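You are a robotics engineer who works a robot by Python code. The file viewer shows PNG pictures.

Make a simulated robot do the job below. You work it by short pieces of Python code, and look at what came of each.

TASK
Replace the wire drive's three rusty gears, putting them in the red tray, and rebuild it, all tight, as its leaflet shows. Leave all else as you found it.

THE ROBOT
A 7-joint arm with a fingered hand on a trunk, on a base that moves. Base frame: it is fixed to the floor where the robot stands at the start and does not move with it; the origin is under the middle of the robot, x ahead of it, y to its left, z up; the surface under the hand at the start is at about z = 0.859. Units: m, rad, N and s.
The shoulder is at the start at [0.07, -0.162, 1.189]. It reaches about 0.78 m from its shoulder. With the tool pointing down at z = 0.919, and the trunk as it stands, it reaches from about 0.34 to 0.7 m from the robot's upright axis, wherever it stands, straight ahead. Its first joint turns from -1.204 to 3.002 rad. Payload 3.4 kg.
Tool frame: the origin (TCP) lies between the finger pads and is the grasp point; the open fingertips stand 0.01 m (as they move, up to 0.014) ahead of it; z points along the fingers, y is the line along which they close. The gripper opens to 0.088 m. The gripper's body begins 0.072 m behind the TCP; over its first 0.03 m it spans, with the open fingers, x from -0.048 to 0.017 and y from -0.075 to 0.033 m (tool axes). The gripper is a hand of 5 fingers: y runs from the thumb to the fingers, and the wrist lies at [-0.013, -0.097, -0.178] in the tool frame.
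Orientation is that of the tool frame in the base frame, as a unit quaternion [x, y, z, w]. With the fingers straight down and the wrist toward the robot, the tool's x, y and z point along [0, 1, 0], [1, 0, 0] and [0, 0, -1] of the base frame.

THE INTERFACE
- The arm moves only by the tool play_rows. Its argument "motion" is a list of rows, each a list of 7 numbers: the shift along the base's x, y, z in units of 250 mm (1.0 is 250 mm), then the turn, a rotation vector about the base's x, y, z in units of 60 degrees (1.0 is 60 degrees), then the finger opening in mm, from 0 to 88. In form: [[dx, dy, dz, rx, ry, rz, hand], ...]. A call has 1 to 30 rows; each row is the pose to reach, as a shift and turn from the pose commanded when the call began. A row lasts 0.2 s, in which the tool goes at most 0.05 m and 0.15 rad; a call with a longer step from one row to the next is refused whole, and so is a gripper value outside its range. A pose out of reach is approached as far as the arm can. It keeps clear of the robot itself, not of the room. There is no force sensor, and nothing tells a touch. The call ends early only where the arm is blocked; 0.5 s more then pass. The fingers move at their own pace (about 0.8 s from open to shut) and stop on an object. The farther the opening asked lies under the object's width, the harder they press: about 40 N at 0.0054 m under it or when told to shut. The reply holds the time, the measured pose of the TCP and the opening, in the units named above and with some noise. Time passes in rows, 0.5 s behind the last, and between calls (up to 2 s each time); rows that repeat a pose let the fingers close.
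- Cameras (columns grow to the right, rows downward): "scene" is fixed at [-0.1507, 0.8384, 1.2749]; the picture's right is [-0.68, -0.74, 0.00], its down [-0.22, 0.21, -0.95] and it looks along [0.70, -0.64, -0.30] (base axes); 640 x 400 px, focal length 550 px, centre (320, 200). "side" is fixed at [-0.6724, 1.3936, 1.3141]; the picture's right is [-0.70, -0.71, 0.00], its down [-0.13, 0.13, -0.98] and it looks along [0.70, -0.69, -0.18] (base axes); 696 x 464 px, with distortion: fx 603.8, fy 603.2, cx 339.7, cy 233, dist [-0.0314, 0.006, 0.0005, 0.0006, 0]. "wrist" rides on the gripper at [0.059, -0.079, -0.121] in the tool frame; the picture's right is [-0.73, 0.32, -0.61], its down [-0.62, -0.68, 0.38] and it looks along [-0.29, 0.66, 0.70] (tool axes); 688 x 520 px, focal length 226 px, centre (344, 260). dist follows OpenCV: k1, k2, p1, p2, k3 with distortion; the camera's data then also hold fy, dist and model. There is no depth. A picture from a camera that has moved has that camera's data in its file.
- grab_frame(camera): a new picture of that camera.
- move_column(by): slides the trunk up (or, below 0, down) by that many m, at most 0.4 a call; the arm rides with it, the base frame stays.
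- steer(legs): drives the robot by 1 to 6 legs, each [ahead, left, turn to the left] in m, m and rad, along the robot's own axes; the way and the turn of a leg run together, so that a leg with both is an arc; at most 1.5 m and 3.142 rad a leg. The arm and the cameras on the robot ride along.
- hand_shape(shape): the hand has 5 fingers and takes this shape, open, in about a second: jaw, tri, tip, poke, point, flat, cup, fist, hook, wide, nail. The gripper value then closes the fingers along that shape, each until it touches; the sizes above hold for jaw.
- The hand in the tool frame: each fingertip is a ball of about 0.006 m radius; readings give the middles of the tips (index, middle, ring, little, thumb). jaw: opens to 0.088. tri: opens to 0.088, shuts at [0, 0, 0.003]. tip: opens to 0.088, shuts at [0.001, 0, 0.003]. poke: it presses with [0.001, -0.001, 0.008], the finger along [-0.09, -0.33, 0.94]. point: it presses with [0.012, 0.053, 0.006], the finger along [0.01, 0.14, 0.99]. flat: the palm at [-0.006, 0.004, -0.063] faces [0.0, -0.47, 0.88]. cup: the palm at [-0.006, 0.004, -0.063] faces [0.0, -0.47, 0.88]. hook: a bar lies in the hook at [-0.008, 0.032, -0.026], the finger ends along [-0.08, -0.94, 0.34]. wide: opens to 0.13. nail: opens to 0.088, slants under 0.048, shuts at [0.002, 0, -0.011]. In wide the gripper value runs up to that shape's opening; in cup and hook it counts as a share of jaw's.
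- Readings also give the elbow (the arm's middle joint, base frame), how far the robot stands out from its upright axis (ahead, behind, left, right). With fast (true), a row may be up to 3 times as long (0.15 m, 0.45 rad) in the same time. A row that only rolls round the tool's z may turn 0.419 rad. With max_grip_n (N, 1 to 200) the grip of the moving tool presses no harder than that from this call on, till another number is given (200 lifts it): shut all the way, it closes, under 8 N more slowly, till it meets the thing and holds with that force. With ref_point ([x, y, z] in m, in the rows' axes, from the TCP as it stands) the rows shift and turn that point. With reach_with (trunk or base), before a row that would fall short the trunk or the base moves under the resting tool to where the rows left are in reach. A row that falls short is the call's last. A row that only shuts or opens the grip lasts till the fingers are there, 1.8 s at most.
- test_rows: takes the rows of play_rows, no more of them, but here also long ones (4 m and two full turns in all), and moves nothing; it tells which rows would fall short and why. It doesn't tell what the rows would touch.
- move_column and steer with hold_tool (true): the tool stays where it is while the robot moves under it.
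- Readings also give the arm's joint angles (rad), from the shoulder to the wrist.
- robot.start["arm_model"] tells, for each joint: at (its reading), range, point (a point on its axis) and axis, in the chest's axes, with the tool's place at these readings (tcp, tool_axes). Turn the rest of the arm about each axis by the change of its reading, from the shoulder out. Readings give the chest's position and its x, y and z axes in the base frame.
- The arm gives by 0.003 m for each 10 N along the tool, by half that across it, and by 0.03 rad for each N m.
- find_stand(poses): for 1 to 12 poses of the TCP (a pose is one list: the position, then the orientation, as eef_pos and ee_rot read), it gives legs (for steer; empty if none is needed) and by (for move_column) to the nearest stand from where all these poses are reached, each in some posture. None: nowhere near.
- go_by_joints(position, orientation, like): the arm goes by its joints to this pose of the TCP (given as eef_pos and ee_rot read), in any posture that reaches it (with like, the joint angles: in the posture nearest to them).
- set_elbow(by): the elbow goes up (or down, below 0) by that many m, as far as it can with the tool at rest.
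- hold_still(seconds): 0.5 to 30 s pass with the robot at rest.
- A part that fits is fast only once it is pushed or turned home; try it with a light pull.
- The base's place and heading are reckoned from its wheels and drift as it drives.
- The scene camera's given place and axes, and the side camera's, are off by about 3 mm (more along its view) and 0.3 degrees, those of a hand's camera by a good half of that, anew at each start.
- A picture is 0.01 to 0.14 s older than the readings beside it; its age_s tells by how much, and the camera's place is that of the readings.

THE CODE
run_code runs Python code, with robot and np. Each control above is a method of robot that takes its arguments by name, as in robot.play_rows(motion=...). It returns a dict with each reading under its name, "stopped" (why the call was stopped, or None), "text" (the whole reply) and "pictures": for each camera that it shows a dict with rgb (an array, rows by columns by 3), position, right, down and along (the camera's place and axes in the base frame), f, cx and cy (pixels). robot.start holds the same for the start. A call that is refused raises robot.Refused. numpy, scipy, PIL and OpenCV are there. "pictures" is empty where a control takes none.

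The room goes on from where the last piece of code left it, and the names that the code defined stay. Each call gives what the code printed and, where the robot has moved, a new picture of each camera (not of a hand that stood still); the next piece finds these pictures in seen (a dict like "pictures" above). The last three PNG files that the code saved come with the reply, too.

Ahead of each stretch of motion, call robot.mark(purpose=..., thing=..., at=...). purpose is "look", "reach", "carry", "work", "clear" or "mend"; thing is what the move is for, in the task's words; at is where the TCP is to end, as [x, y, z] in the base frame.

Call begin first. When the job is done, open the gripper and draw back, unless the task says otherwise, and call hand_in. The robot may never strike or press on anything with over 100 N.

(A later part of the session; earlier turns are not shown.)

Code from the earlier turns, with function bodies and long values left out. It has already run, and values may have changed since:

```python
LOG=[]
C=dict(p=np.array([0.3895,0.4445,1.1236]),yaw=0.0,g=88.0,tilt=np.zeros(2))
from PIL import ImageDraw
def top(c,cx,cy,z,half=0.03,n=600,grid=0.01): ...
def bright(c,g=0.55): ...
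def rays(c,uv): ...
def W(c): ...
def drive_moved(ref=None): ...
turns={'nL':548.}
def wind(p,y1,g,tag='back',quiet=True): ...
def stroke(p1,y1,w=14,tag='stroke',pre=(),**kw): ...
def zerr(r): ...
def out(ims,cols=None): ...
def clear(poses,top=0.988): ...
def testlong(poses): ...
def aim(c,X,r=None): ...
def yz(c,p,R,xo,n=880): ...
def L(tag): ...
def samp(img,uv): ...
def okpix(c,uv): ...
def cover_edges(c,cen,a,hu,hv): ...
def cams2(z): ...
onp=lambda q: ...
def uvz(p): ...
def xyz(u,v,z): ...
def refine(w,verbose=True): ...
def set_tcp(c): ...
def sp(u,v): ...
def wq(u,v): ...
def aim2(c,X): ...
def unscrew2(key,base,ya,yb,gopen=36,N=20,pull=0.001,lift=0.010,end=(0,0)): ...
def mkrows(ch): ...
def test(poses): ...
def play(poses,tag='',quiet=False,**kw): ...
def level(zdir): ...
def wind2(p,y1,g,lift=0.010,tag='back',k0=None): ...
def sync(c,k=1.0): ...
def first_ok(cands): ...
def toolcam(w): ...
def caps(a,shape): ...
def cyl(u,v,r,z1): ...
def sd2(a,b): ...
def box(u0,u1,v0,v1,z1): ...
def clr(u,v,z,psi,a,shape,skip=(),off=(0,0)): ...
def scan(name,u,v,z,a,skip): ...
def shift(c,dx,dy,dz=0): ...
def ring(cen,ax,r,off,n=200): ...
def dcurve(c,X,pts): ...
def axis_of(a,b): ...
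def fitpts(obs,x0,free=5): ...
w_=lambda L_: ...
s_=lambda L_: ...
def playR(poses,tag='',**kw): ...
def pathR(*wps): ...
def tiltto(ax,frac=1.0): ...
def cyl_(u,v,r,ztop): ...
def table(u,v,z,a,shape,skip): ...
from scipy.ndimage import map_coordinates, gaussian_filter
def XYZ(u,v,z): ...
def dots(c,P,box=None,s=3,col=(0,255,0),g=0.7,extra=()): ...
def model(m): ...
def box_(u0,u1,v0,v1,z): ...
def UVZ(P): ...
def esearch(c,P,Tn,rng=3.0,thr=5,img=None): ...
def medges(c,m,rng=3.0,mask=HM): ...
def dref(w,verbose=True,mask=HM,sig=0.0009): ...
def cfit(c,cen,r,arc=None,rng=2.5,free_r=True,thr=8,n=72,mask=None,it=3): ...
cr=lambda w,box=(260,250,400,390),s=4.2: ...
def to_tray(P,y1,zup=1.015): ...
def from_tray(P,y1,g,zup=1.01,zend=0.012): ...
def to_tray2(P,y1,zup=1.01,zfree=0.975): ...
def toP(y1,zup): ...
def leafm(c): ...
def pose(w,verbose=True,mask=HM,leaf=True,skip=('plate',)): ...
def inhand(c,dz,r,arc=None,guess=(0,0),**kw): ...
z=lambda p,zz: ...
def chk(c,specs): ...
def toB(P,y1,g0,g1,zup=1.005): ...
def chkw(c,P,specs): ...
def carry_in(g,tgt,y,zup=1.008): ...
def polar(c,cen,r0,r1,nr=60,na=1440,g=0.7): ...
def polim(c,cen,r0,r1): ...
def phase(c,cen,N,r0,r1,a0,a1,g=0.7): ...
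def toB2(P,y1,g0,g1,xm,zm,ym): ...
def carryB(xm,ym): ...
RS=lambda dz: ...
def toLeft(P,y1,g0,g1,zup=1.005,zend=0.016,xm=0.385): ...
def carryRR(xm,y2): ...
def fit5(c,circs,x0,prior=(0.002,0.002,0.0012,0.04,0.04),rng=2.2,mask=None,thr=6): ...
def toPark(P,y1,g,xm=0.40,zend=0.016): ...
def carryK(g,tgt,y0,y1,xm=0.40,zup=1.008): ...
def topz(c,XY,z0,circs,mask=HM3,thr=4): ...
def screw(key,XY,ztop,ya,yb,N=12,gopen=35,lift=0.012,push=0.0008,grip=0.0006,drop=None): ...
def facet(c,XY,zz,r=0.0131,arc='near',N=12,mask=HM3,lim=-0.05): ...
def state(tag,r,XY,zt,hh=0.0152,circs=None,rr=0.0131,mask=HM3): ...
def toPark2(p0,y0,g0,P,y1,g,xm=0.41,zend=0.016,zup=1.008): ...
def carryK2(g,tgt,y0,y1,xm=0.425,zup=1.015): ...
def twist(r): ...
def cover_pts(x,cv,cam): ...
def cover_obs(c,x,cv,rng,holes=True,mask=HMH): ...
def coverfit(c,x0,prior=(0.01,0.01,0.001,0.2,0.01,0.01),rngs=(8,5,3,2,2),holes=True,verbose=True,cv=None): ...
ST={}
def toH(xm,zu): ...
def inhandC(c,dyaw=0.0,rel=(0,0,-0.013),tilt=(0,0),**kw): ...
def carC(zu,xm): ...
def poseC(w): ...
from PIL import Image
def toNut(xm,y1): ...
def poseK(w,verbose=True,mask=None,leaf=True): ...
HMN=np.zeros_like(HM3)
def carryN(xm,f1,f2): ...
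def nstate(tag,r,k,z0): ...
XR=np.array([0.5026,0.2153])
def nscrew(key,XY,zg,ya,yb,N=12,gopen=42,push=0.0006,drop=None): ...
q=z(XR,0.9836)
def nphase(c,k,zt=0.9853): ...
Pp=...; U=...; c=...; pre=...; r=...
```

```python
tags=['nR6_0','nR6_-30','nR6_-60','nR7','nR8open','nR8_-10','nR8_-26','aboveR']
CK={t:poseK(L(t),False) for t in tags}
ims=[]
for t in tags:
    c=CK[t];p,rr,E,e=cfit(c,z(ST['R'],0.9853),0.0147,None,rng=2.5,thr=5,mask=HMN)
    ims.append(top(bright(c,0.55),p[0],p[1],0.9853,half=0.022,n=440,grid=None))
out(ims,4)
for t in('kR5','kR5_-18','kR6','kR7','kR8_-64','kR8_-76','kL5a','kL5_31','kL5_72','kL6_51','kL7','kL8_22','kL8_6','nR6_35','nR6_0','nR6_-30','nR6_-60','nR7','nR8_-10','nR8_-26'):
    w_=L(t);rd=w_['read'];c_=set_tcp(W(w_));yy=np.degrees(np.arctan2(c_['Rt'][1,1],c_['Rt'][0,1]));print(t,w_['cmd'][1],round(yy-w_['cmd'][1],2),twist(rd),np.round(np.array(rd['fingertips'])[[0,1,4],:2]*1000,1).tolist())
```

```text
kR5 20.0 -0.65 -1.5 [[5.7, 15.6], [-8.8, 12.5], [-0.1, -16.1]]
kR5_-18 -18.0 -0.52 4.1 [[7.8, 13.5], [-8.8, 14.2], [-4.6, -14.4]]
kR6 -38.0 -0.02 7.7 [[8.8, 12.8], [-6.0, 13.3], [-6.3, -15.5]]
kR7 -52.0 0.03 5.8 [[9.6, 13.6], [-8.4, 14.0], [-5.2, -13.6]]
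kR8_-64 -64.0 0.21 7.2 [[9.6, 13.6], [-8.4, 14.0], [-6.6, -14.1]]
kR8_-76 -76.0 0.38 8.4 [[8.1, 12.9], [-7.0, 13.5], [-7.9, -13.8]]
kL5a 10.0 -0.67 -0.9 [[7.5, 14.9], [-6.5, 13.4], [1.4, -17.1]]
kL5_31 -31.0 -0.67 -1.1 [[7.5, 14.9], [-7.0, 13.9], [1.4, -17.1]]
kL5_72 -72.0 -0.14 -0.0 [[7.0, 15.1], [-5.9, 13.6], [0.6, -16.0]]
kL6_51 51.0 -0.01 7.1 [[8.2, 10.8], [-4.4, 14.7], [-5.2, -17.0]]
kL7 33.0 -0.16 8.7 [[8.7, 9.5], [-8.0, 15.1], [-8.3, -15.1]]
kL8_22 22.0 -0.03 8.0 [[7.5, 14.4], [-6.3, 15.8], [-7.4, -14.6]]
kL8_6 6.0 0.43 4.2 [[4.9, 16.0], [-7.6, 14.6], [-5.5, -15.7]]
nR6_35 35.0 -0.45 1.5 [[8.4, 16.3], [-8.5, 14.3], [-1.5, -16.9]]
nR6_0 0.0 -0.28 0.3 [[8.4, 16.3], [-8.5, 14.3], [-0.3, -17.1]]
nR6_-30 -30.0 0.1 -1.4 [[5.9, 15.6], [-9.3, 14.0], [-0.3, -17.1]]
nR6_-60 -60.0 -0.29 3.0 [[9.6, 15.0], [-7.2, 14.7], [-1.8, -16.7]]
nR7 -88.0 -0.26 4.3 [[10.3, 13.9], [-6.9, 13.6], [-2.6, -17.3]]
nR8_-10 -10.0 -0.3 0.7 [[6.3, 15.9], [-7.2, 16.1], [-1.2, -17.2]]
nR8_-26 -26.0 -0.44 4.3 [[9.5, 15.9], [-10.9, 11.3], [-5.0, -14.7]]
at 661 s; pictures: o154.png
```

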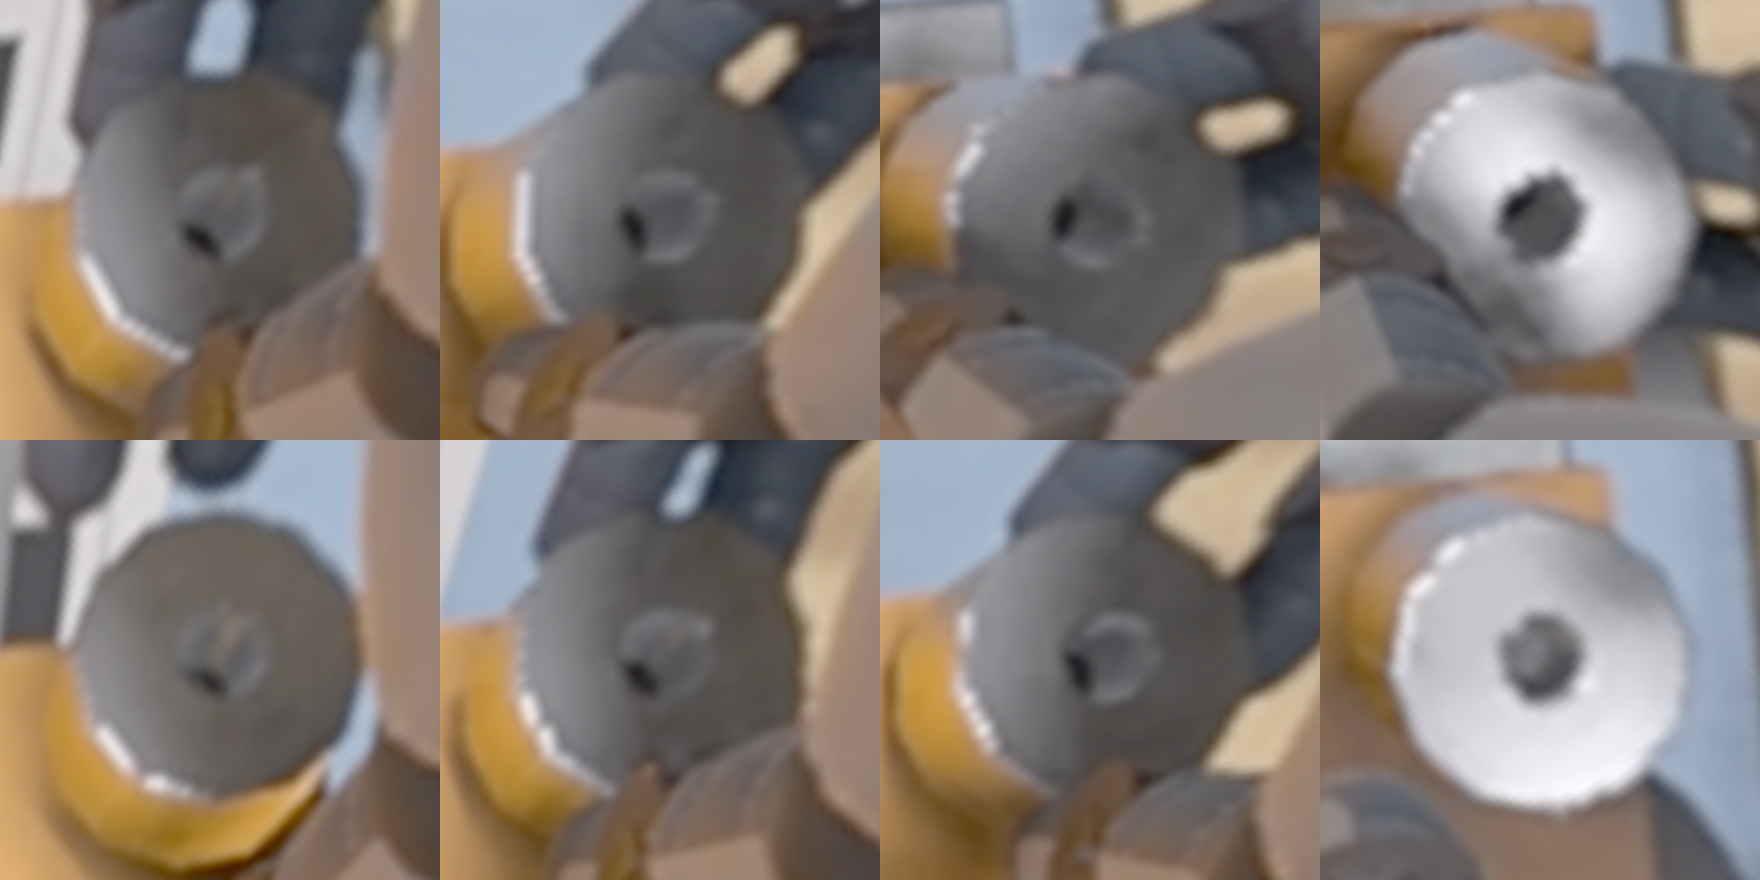

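```python
robot.mark(purpose='work',thing='right thumb nut',at=[float(x) for x in q])
def yerr(w_):
    c_=set_tcp(W(w_));return round((np.degrees(np.arctan2(c_['Rt'][1,1],c_['Rt'][0,1]))-w_['cmd'][1]+180)%360-180,2)
n0=len(LOG)
for yy in(-44,-60):
    r=stroke(z(XR,0.9833),yy,w=6,max_grip_n=32,tag=f'nR {yy}')
    w,c,zz,Pp,U=nstate(f'nR9_{yy}',r,'R',0.9854);nphase(c,'R');print('   yerr',yerr(w))
    if twist(r)>=7.5: break
out([cr(w_,(280,260,390,370),5) for w_ in LOG[n0-1:]])
```

```text
nR -44 t=661.6 pos=[0.499  0.2134 0.9838] err(mm)=[-3.6 -1.9  0.5] yaw=-44.4/-44.0 tilt=[0.21 0.09] w=14.6 stop=None
    tips [[8.9, 17.4, 3.9], [-10.4, 9.9, 1.4], [-1.0, -14.9, 2.1]] q [2.03, 0.55, -2.313, 1.998, 1.18, -1.344, 2.251] trunk 0.257
   poseK 137 52 0.24 [-2.  -0.9  0.5 -4.1 -0.  -0.6] tcp [0.499  0.2134 0.9834] cmd err [-3.6 -1.9  0.1]
   nR9_-44: top 0.9858 rel tcp 2.4 facet (3.2, 0.18, 0.25, 192) yaw err -0.40 twist 0.2
   phase [(15.1, 0.1, 0.13, 202), (23.5, 0.12, 0.12, 84)] [0.5033 0.2155 0.9853] 0.0147
   yerr -0.28
nR -60 t=662.7 pos=[0.4966 0.2127 0.9828] err(mm)=[-6.  -2.6 -0.5] yaw=-60.5/-60.0 tilt=[0.33 0.09] w=14.8 stop=None
    tips [[4.9, 16.2, 3.1], [-6.9, 10.7, 2.1], [-4.1, -13.2, 1.3]] q [2.089, 0.393, -2.426, 1.895, 1.408, -1.33, 2.457] trunk 0.257
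   poseK 88 54 0.2 [-0.9 -1.4  1.1 -4.6  2.2 -1. ] tcp [0.4972 0.2124 0.9828] cmd err [-5.4 -2.9 -0.5]
   nR9_-60: top 0.9861 rel tcp 3.3 facet (19.0, 0.06, 0.5, 194) yaw err -0.71 twist 3.1
   phase [(15.8, 0.16, 0.13, 195), (20.6, 0.13, 0.16, 85)] [0.5029 0.2155 0.9853] 0.0149
   yerr -0.54
at 663 s; pictures: scene, wrist, side, o155.png
```

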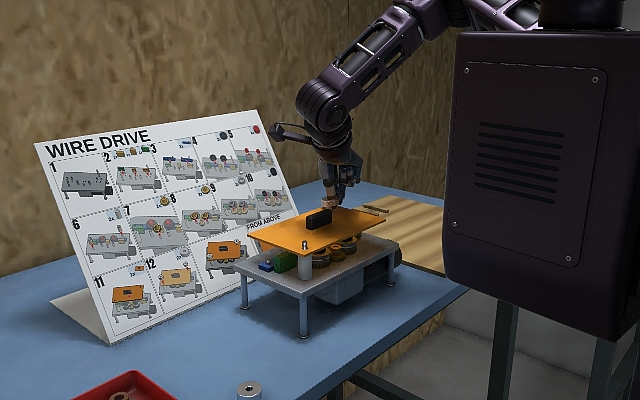

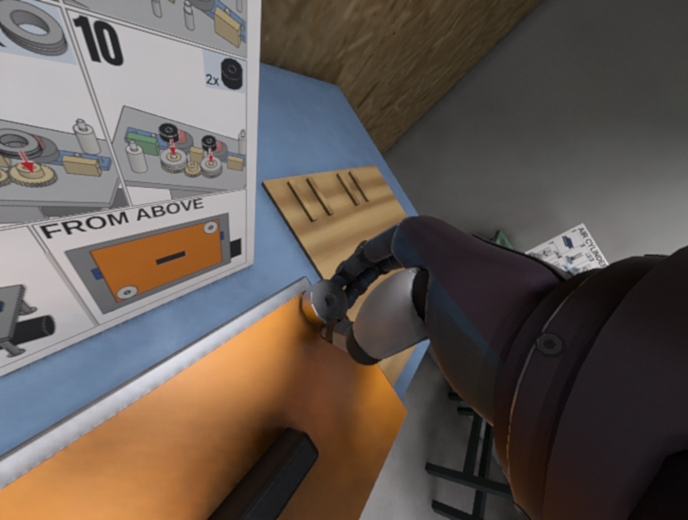

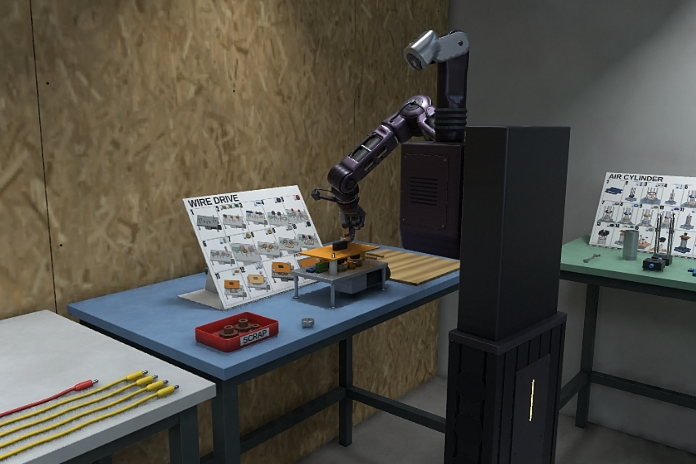

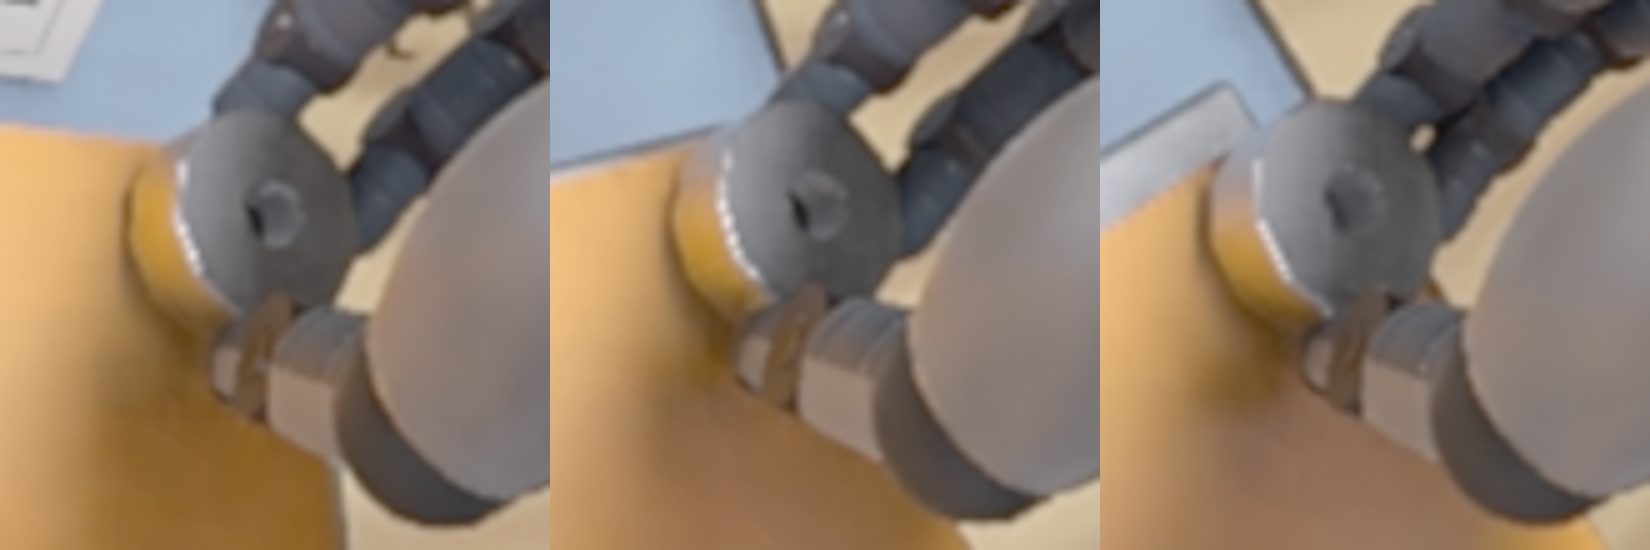

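```python
drive_moved();print(C['last']['text'])
def poly_phase(c,XY,zt=0.9853,mask=HMN,hb=0.0118,show=False):
    img=gaussian_filter(bright(c,0.7)['rgb'].astype(float),(0.5,0.5,0))
    p,rr,E,e=cfit(c,z(XY,zt),0.0147,None,rng=2.5,thr=6,mask=mask)
    t=np.arange(360)/360*2*np.pi;O=np.c_[np.cos(t),np.sin(t),0*t];d=c['position']-p;d[2]=0;d/=np.linalg.norm(d);res=[]
    for zz,k,r_ in((zt,O@d<0.25,rr),(zt-hb,O@d>0.1,rr+0.0002),(zt,O@d>0.25,rr)):
        cen=z(p,zz);U,n,ok,g=esearch(c,cen+r_*O[k],np.cross([0,0,1.],O[k]),2.0,6,img);ok&=mask[U[:,1].astype(int),U[:,0].astype(int)]==0
        dd=rays(c,U[ok]);X=c['position']+dd*((zz-c['position'][2])/dd[:,2])[:,None]-cen
        res.append((np.degrees(np.arctan2(X[:,1],X[:,0]))%360,np.hypot(X[:,0],X[:,1])*1000,g[ok]))
    return res
import matplotlib
```

```text
drive shift px [(-0.01, 0.04, 1.0), (0.16, -0.08, 0.89), (0.14, 0.03, 0.68), (-0.09, 0.15, 0.89)]
time: 662.7
eef_pos: [0.4966, 0.2127, 0.9828]
ee_rot: [0.967, 0.255, -0.003, 0.0]
width: 0.0148
shape: tri
fingertips: [[0.0049, 0.0162, 0.0031], [-0.0069, 0.0107, 0.0021], [-0.0215, -0.0041, -0.0549], [-0.0313, -0.0053, -0.0604], [-0.0041, -0.0132, 0.0013]]
joint angles: [2.089, 0.393, -2.426, 1.895, 1.408, -1.33, 2.457]
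elbow: [0.3345, 0.1172, 1.3231]
joints allow a turn about the tool's z of: [0.698, -1.571]
trunk travel left (down, up): [-0.683, 0.257]
robot x, y, heading: [-0.0013, 0.3816, 0.002]
stands out: [0.531, 0.261, 0.261, 0.337]
chest position: [-0.0031, 0.378, 1.1983]
chest axes: [[1.0, -0.0012, 0.0013], [0.0012, 1.0, 0.0033], [-0.0013, -0.0033, 1.0]]
Traceback (most recent call last):
  File "code201", line 11, in <module>
    import matplotlib
ModuleNotFoundError: No module named 'matplotlib'
at 663 s; pictures: none, as the robot has not moved
```

```python
tags=['nR6_35','nR6_0','nR6_-30','nR6_-60','nR7','nR8open','nR8_-10','nR8_-26','nR9_-44','nR9_-60','aboveR']
im=Image.new('RGB',(1500,len(tags)*110),'white');d=ImageDraw.Draw(im)
for j,t in enumerate(tags):
    if t not in CK: CK[t]=poseK(L(t),False)
    res=poly_phase(CK[t],ST['R']);y0=j*110+55;d.text((2,y0),t,fill='black')
    for a in range(0,361,30): d.line([60+a*4,y0-50,60+a*4,y0+50],fill=(200,200,200))
    for (a,rr,g),col in zip(res,((255,0,0),(0,0,255),(0,160,0))):
        for a_,r_,g_ in zip(a,rr,g):
            if g_>12: u=60+a_*4;v=y0-(r_-14.8)*45;d.ellipse([u-1.5,v-1.5,u+1.5,v+1.5],fill=col)
im.save('prof.png')
```

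```text
at 663 s; pictures: prof.png
```

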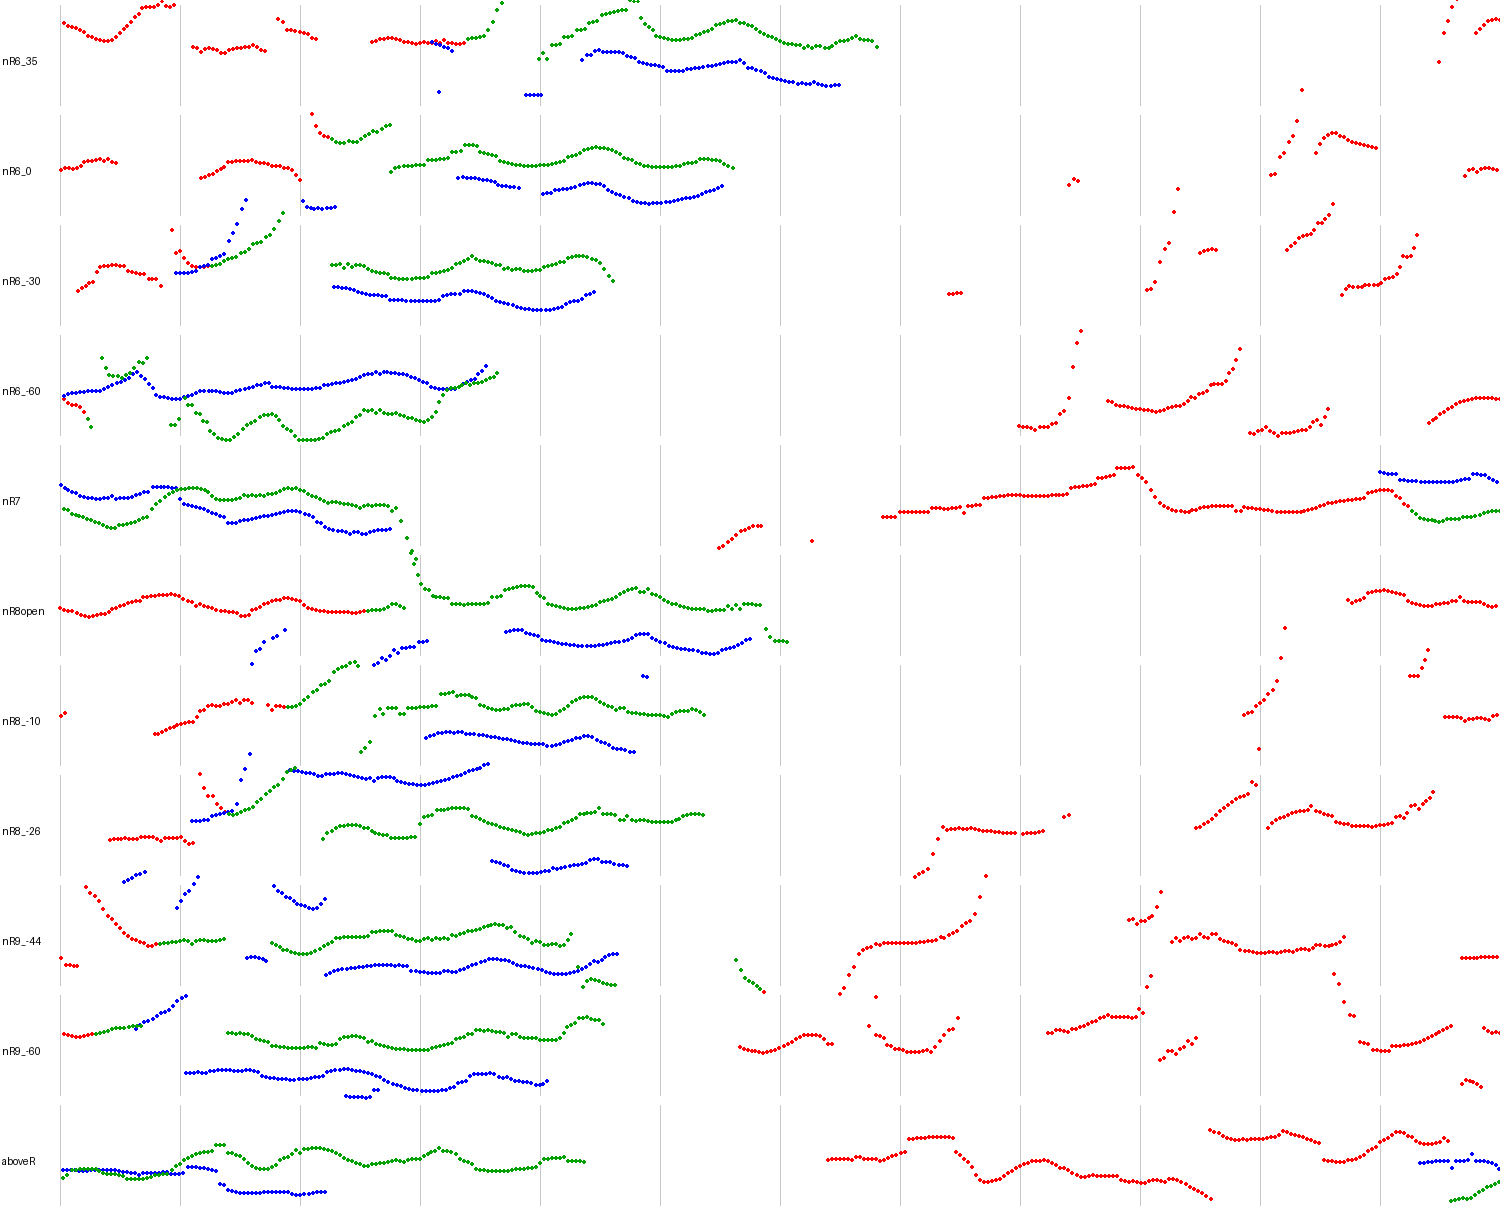

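```python
XR=np.array([0.5028,0.2154])
robot.mark(purpose='work',thing='right thumb nut',at=[0.5028,0.2154,0.983])
r=wind(z(XR,0.9830),10,42)
w,c,zz,Pp,U=nstate('nR10open',r,'R',0.9854);nphase(c,'R');print('   yerr',yerr(w))
def prof(tags,k):
    im=Image.new('RGB',(1500,len(tags)*110),'white');d=ImageDraw.Draw(im)
    for j,t in enumerate(tags):
        if t not in CK: CK[t]=poseK(L(t),False)
        res=poly_phase(CK[t],ST[k]);y0=j*110+55;d.text((2,y0),t,fill='black')
        for a in range(0,361,30): d.line([60+a*4,y0-50,60+a*4,y0+50],fill=(200,200,200))
        for (a,rr,g),col in zip(res,((255,0,0),(0,0,255),(0,160,0))):
            for a_,r_,g_ in zip(a,rr,g):
                if g_>12: u=60+a_*4;v=y0-(r_-14.8)*45;d.ellipse([u-1.5,v-1.5,u+1.5,v+1.5],fill=col)
    im.save('prof.png')
r=stroke(z(XR,0.9830),-14,w=5,pre=[(z(XR,0.9830),10,0)],max_grip_n=42,tag='nR -14')
w,c,zz,Pp,U=nstate('nR10',r,'R',0.9854);nphase(c,'R');print('   yerr',yerr(w),r['chest position'],r['chest axes'])
prof(['nR8open','nR8_-10','nR10open','nR10'],'R')
out([cr(L(t),(280,260,390,370),5) for t in('nR8open','nR10open','nR10')])
```

```text
poseK 377 82 0.29 [ 0.7 -0.4  1.1  0.2 -2.   0. ] tcp [0.503  0.2157 0.9838] cmd err [0.2 0.3 0.8]
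   nR10open: top 0.9868 rel tcp 3.0 facet (26.4, 0.06, 0.16, 148) yaw err -0.03 twist -0.0
   phase [(21.1, 0.17, 0.05, 139), (20.6, 0.19, 0.06, 66)] [0.5032 0.2152 0.9853] 0.0148
   yerr -0.08
nR -14 t=667.8 pos=[0.5021 0.2147 0.9827] err(mm)=[-0.7 -0.7 -0.3] yaw=-14.5/-14.0 tilt=[ 0.1 -0.5] w=15.7 stop=None
    tips [[7.9, 15.4, 3.5], [-8.5, 14.4, 3.0], [-2.2, -16.1, 1.7]] q [1.869, 0.826, -2.094, 2.091, 0.911, -1.215, 1.709] trunk 0.257
   poseK 267 49 0.23 [ 1.3 -1.9 -1.1 -6.5  1.1 -0.5] tcp [0.5021 0.214  0.9841] cmd err [-0.7 -1.4  1.1]
   nR10: top 0.9870 rel tcp 2.9 facet (10.5, 0.1, 0.53, 144) yaw err -0.59 twist 1.9
   phase [(26.0, 0.21, 0.16, 149), (20.2, 0.18, 0.24, 78)] [0.5032 0.2153 0.9853] 0.0148
   yerr -0.36 [-0.0005, 0.3786, 1.1985] [[1.0, -0.0015, -0.0004], [0.0015, 1.0, 0.0023], [0.0004, -0.0023, 1.0]]
at 668 s; pictures: scene, wrist, side, prof.png, o156.png
```

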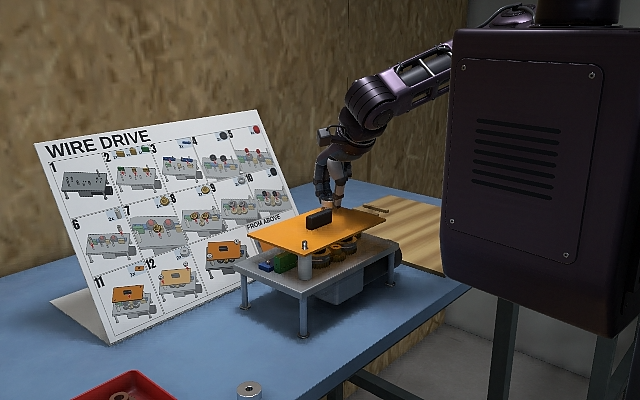

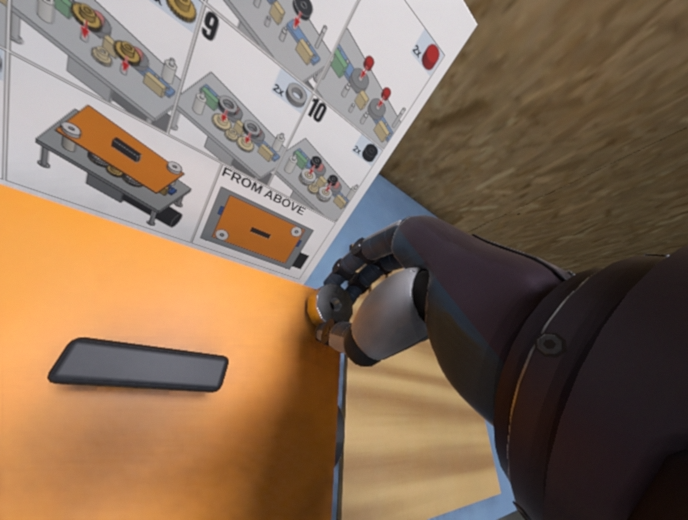

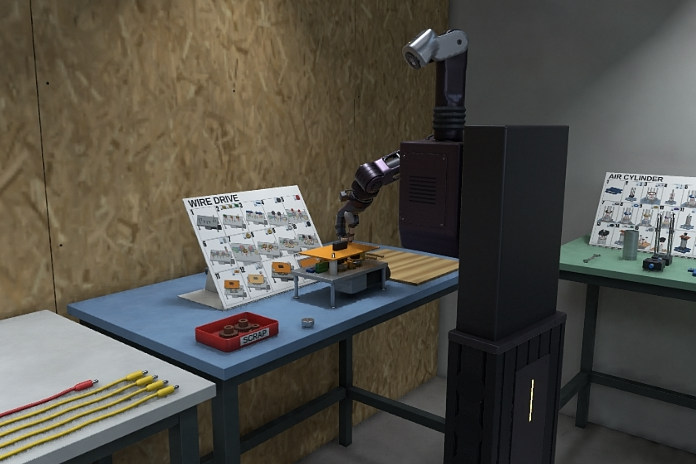

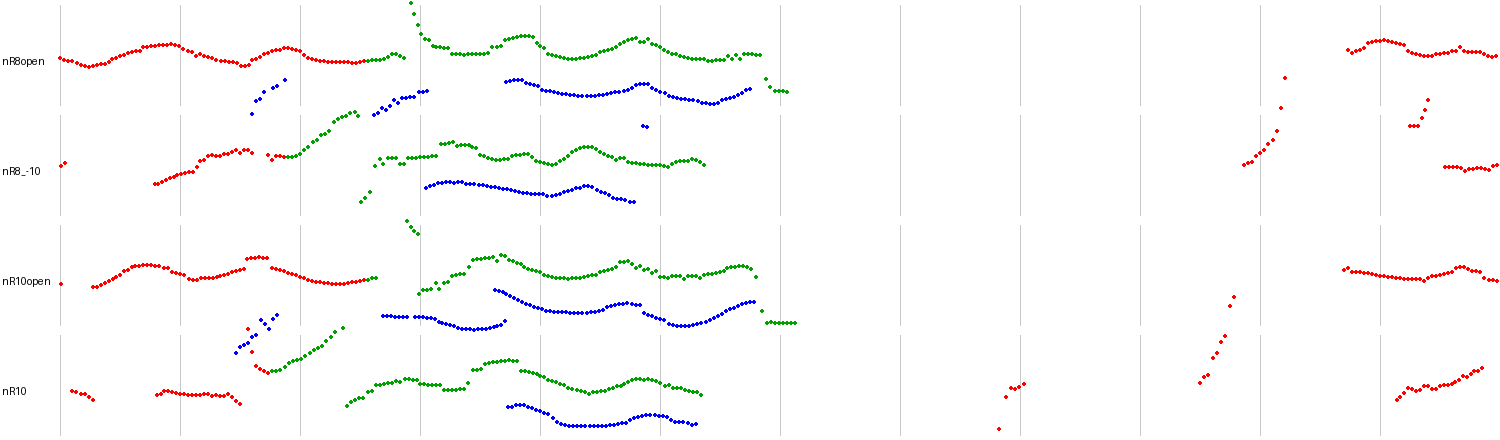

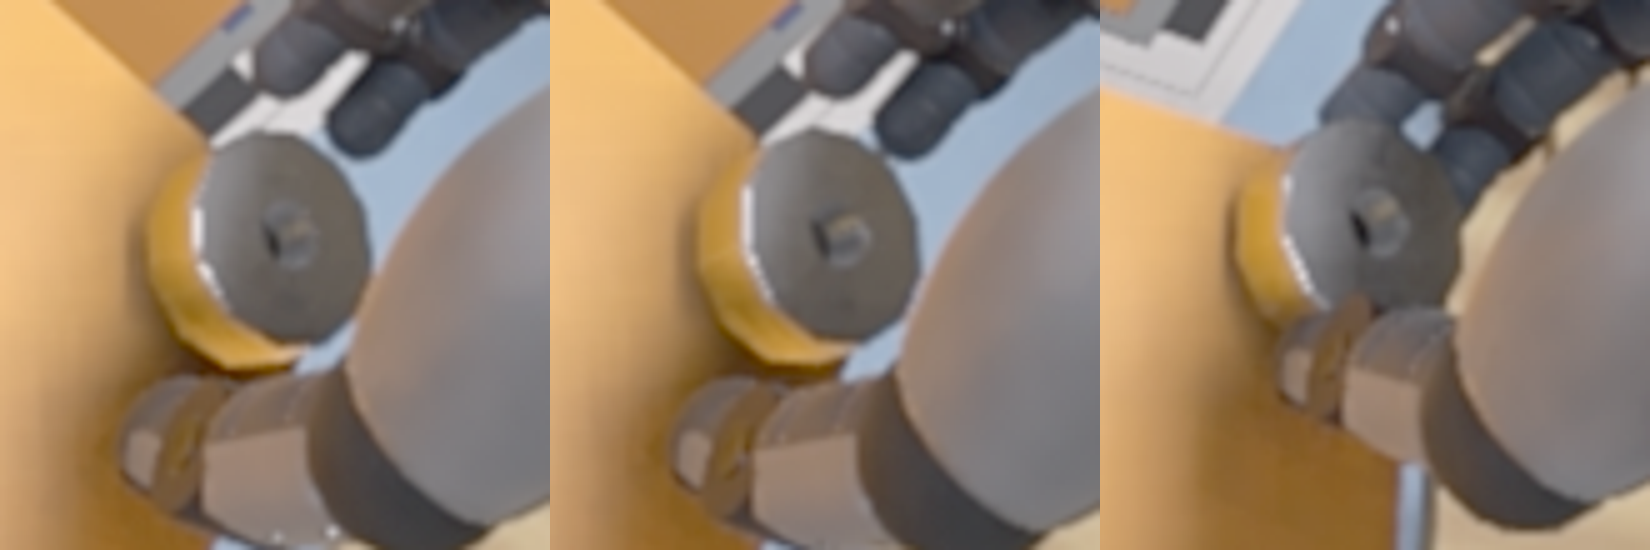

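```python
robot.mark(purpose='work',thing='right thumb nut',at=[0.5028,0.2154,0.9828])
n0=len(LOG)
for yy in(-52,-88):
    r=stroke(z(XR,0.9828),yy,w=9,max_grip_n=22,tag=f'nR {yy}')
    w,c,zz,Pp,U=nstate(f'nR11_{yy}',r,'R',0.9854);nphase(c,'R');print('   yerr',yerr(w))
    if twist(r)>=6 or np.linalg.norm(np.array(r['eef_pos'][:2])-XR)>0.004: break
prof([w_['tag'] for w_ in LOG[n0-1:]],'R')
out([cr(w_,(280,260,390,370),5) for w_ in LOG[n0-1:]])
```

```text
nR -52 t=669.3 pos=[0.5015 0.2145 0.9827] err(mm)=[-1.3 -0.9 -0.1] yaw=-52.2/-52.0 tilt=[-0.07 -0.51] w=16.6 stop=None
    tips [[7.3, 15.4, 3.4], [-8.5, 14.4, 3.0], [-3.2, -17.3, 2.4]] q [2.012, 0.515, -2.297, 1.944, 1.25, -1.395, 2.342] trunk 0.257
   poseK 113 52 0.22 [-0.7 -1.3  1.1 -4.1  1.7 -0.5] tcp [0.5023 0.2146 0.9833] cmd err [-0.5 -0.8  0.5]
   nR11_-52: top 0.9822 rel tcp -1.1 facet (13.3, 0.17, 0.09, 90) yaw err -0.35 twist 2.6
   phase [(20.4, 0.22, 0.25, 151), (23.7, 0.17, 0.05, 79)] [0.5032 0.2146 0.9853] 0.0142
   yerr -0.19
nR -88 t=670.5 pos=[0.4992 0.2158 0.9833] err(mm)=[-3.6  0.4  0.5] yaw=-88.3/-88.0 tilt=[-0.23 -0.12] w=16.7 stop=None
    tips [[6.6, 15.5, 3.4], [-9.5, 13.7, 3.3], [-0.5, -17.0, 2.7]] q [2.096, 0.216, -2.536, 1.665, 1.803, -1.353, 2.66] trunk 0.257
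   poseK 41 35 0.23 [-1.4 -1.9  0.5 -3.   3.6 -0.8] tcp [0.5005 0.2156 0.9829] cmd err [-2.3  0.2  0.1]
   nR11_-88: top 0.9844 rel tcp 1.5 facet (5.0, 0.22, 0.23, 167) yaw err -0.39 twist -1.0
   phase [(6.7, 0.27, 0.19, 152), (5.8, 0.09, 0.08, 79)] [0.5022 0.216  0.9853] 0.0146
   yerr -0.24
at 671 s; pictures: scene, wrist, side, prof.png, o157.png
```

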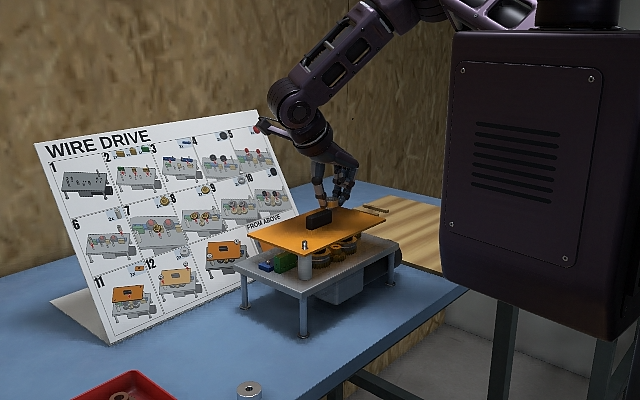

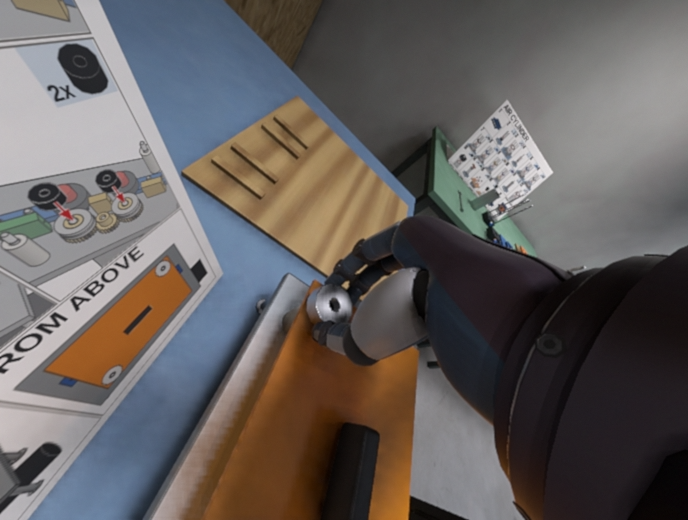

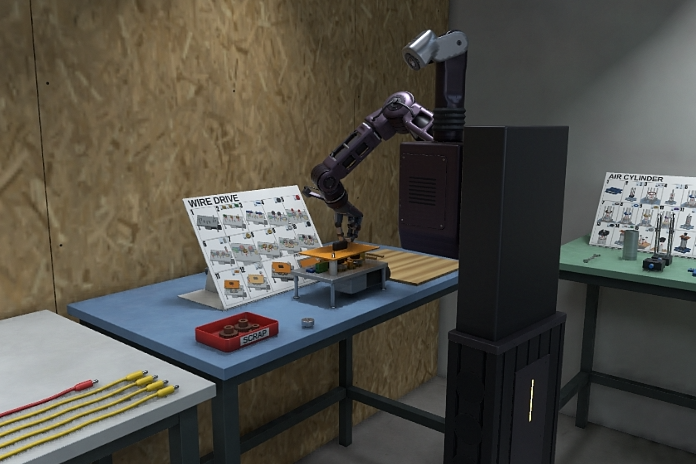

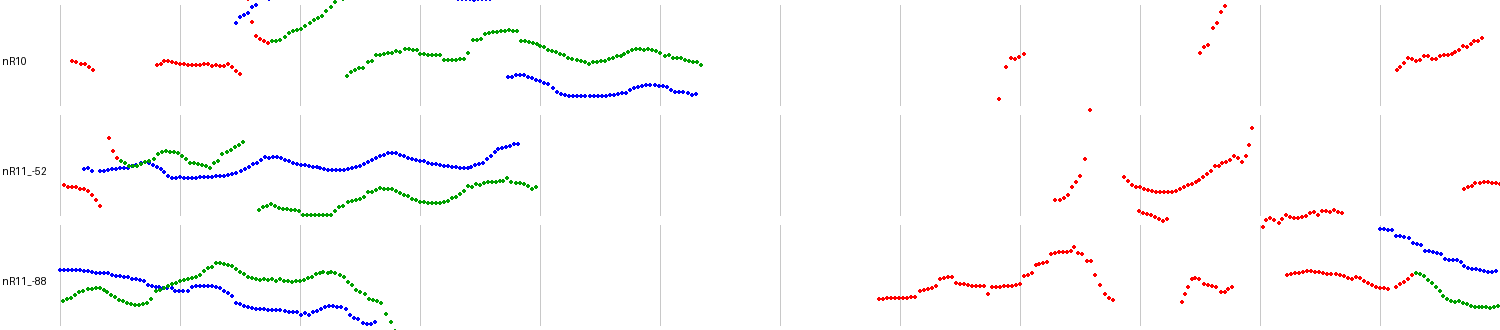

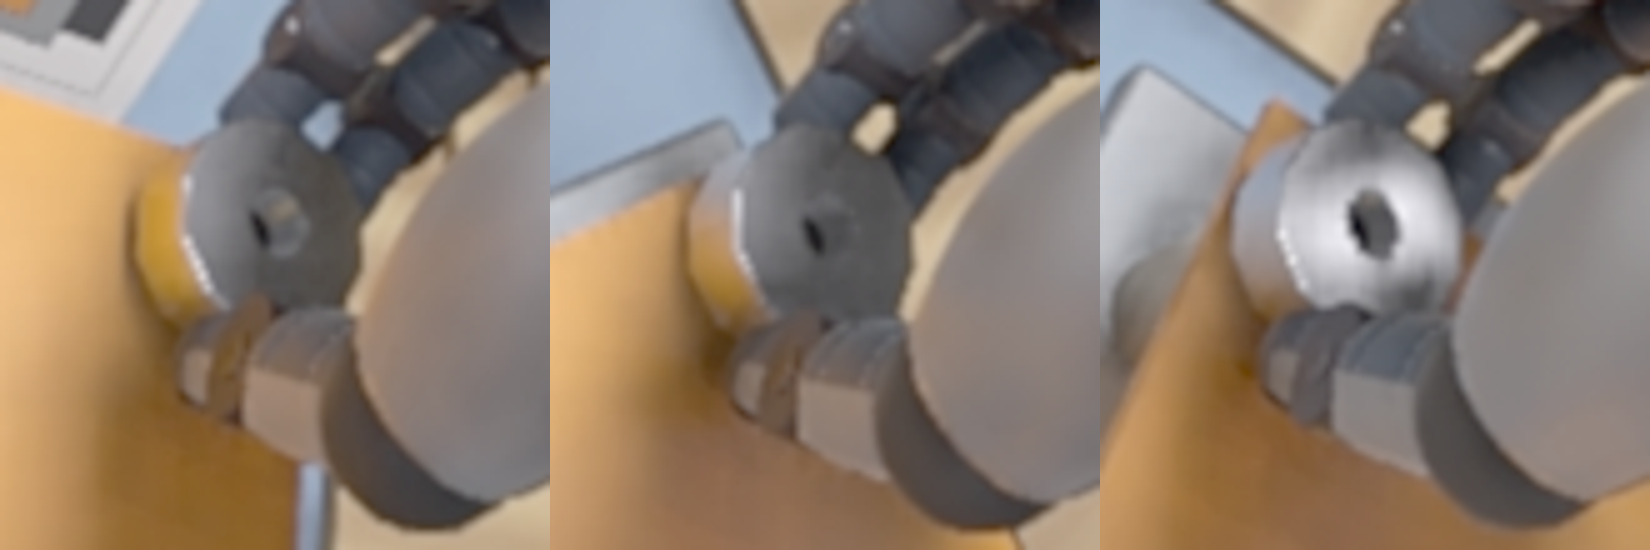

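```python
XR=np.array([0.5028,0.2153])
robot.mark(purpose='work',thing='right thumb nut',at=[0.5028,0.2153,0.9828])
n0=len(LOG)
r=wind(z(XR,0.9830),60,42)
w,c,zz,Pp,U=nstate('nR12open',r,'R',0.9854);nphase(c,'R');print('   yerr',yerr(w))
pre=[(z(XR,0.9830),60,0)]
for yy in(15,-30):
    r=stroke(z(XR,0.9828),yy,w=9,pre=pre,max_grip_n=22,tag=f'nR {yy}');pre=[]
    w,c,zz,Pp,U=nstate(f'nR12_{yy}',r,'R',0.9854);nphase(c,'R');print('   yerr',yerr(w))
    if twist(r)>=5 or np.linalg.norm(np.array(r['eef_pos'][:2])-XR)>0.004: break
prof([w_['tag'] for w_ in LOG[n0-1:]],'R')
out([cr(w_,(280,260,390,370),5) for w_ in LOG[n0:]])
```

```text
poseK 302 133 0.44 [ 0.5  0.3  0.2  1.3 -0.9 -2.7] tcp [0.5029 0.2157 0.9833] cmd err [0.1 0.4 0.3]
   nR12open: top 0.9862 rel tcp 2.9 facet (8.8, 0.2, 0.15, 139) yaw err 0.05 twist -0.7
   phase [(9.9, 0.16, 0.16, 148), (12.4, 0.32, 0.26, 73)] [0.5031 0.2163 0.9853] 0.0148
   yerr -0.12
nR 15 t=676.5 pos=[0.5041 0.2158 0.9829] err(mm)=[1.3 0.5 0.1] yaw=14.5/15.0 tilt=[ 0.29 -0.37] w=18.8 stop=None
    tips [[8.4, 16.4, 2.5], [-8.2, 14.9, 2.8], [-0.3, -16.8, 2.7]] q [1.831, 0.976, -2.026, 2.049, 1.023, -0.887, 1.056] trunk 0.257
   poseK 398 86 0.49 [-0.1  0.2 -0.6  2.1 -0.4 -1.6] tcp [0.5033 0.2146 0.983 ] cmd err [ 0.5 -0.7  0.2]
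   nR12_15: top 0.9866 rel tcp 3.6 facet (4.2, 0.05, 0.42, 141) yaw err -0.09 twist 0.4
   phase [(2.6, 0.28, 0.29, 144), (20.0, 0.74, 0.31, 60)] [0.5028 0.2155 0.9853] 0.0149
   yerr -0.23
nR -30 t=677.8 pos=[0.5014 0.2152 0.9833] err(mm)=[-1.4 -0.1  0.5] yaw=-30.2/-30.0 tilt=[-0.3  -0.17] w=18.9 stop=None
    tips [[7.8, 15.7, 2.4], [-7.5, 15.1, 2.9], [-0.3, -16.8, 2.7]] q [1.934, 0.703, -2.168, 2.059, 1.007, -1.34, 2.0] trunk 0.257
   poseK 190 48 0.25 [-1.4 -0.6  0.2 -2.2 -0.8 -1.3] tcp [0.5022 0.2147 0.9832] cmd err [-0.6 -0.6  0.4]
   nR12_-30: top 0.9853 rel tcp 2.1 facet (19.6, 0.32, 0.22, 139) yaw err -0.12 twist 0.4
   phase [(17.1, 0.27, 0.21, 149), (18.1, 0.15, 0.06, 65)] [0.5035 0.2152 0.9853] 0.014
   yerr -0.11
at 678 s; pictures: scene, wrist, side, prof.png, o158.png
```

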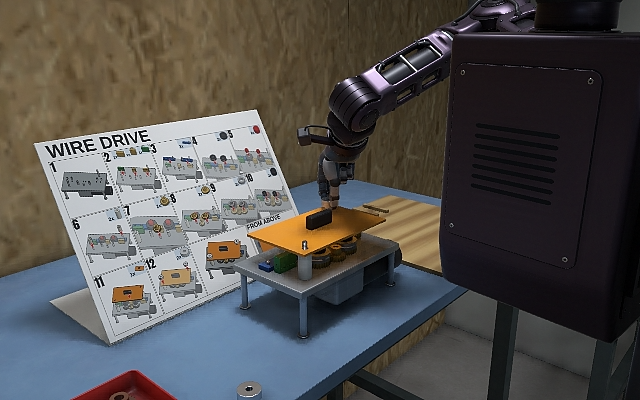

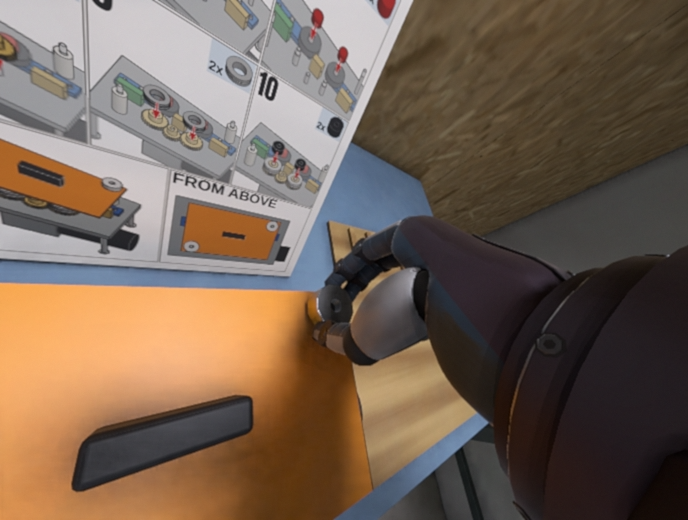

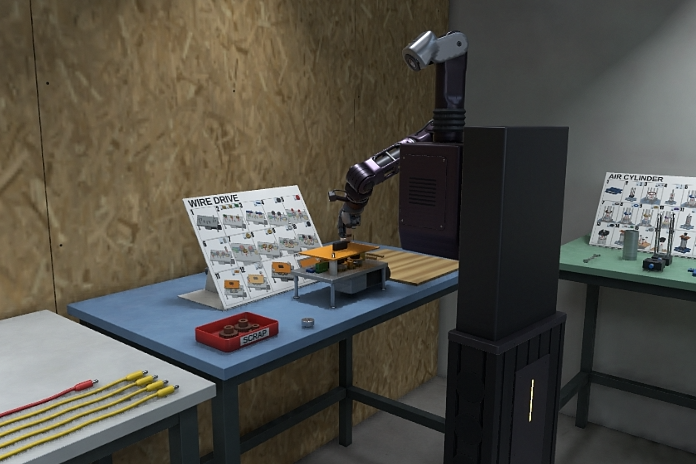

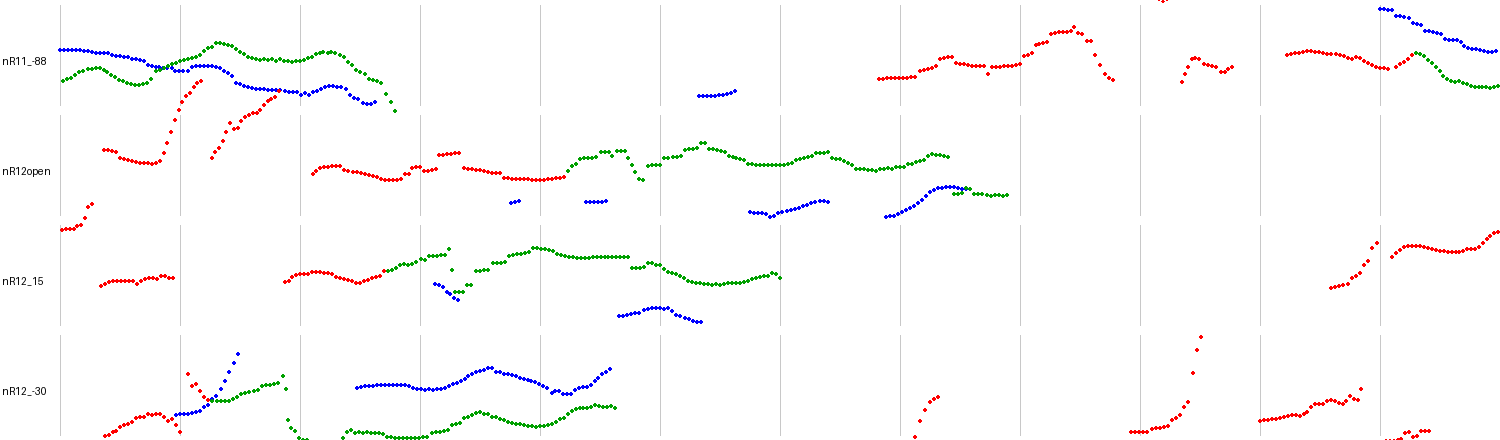

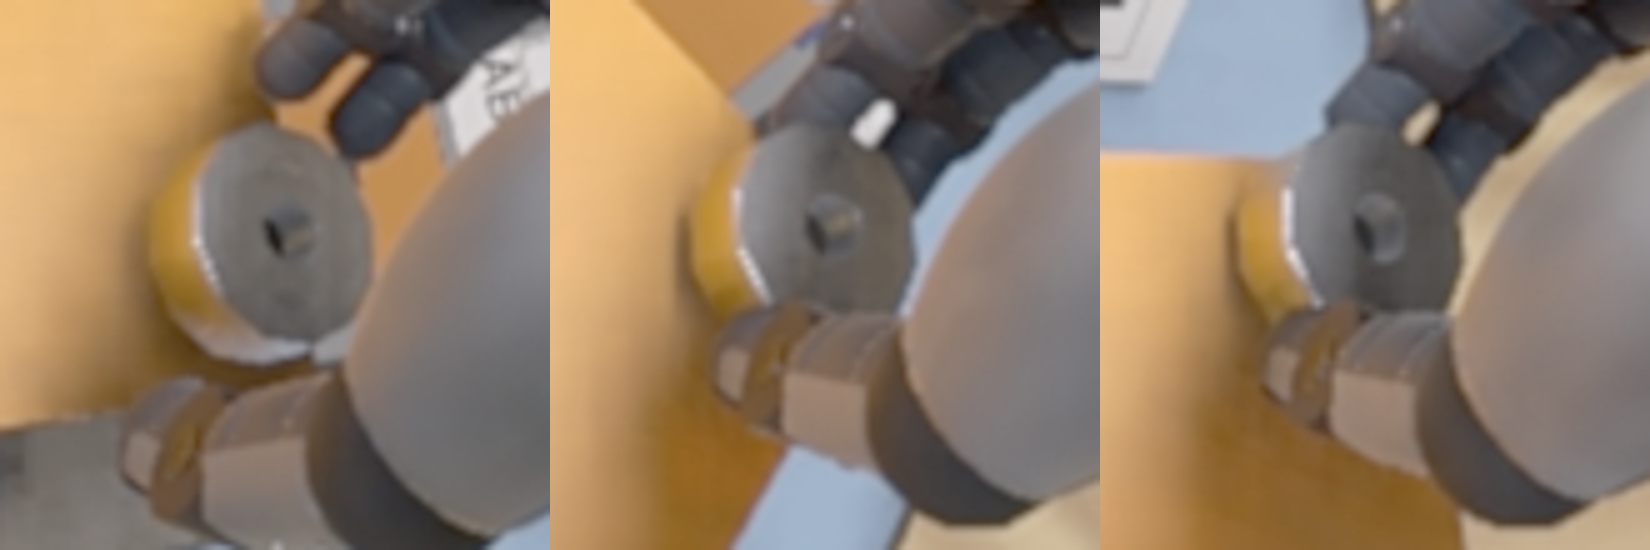

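```python
robot.mark(purpose='work',thing='right thumb nut',at=[0.5028,0.2153,0.9826])
n0=len(LOG)
for yy in(-75,):
    r=stroke(z(XR,0.9826),yy,w=9,max_grip_n=22,tag=f'nR {yy}')
    w,c,zz,Pp,U=nstate(f'nR12_{yy}',r,'R',0.9846);nphase(c,'R',0.9846);print('   yerr',yerr(w))
prof([w_['tag'] for w_ in LOG[n0-1:]],'R')
out([cr(w_,(280,260,390,370),5) for w_ in LOG[n0-1:]])
```

```text
nR -75 t=679.2 pos=[0.5009 0.2152 0.9823] err(mm)=[-1.9 -0.1 -0.3] yaw=-75.2/-75.0 tilt=[-0.3  -0.39] w=18.9 stop=None
    tips [[7.6, 16.0, 3.1], [-7.5, 15.1, 2.9], [1.4, -16.6, 2.1]] q [2.112, 0.284, -2.499, 1.784, 1.621, -1.314, 2.581] trunk 0.257
   poseK 70 51 0.22 [-1.3 -0.9  0.8 -4.7  3.8 -1.9] tcp [0.5011 0.2152 0.9828] cmd err [-1.7 -0.1  0.2]
   nR12_-75: top 0.9835 rel tcp 0.7 facet (1.3, 0.15, 0.25, 135) yaw err -0.28 twist -1.4
   phase [(28.8, 0.16, 0.23, 139), (3.5, 0.22, 0.05, 80)] [0.5028 0.2147 0.9846] 0.0144
   yerr -0.1
at 679 s; pictures: scene, wrist, side, prof.png, o159.png
```

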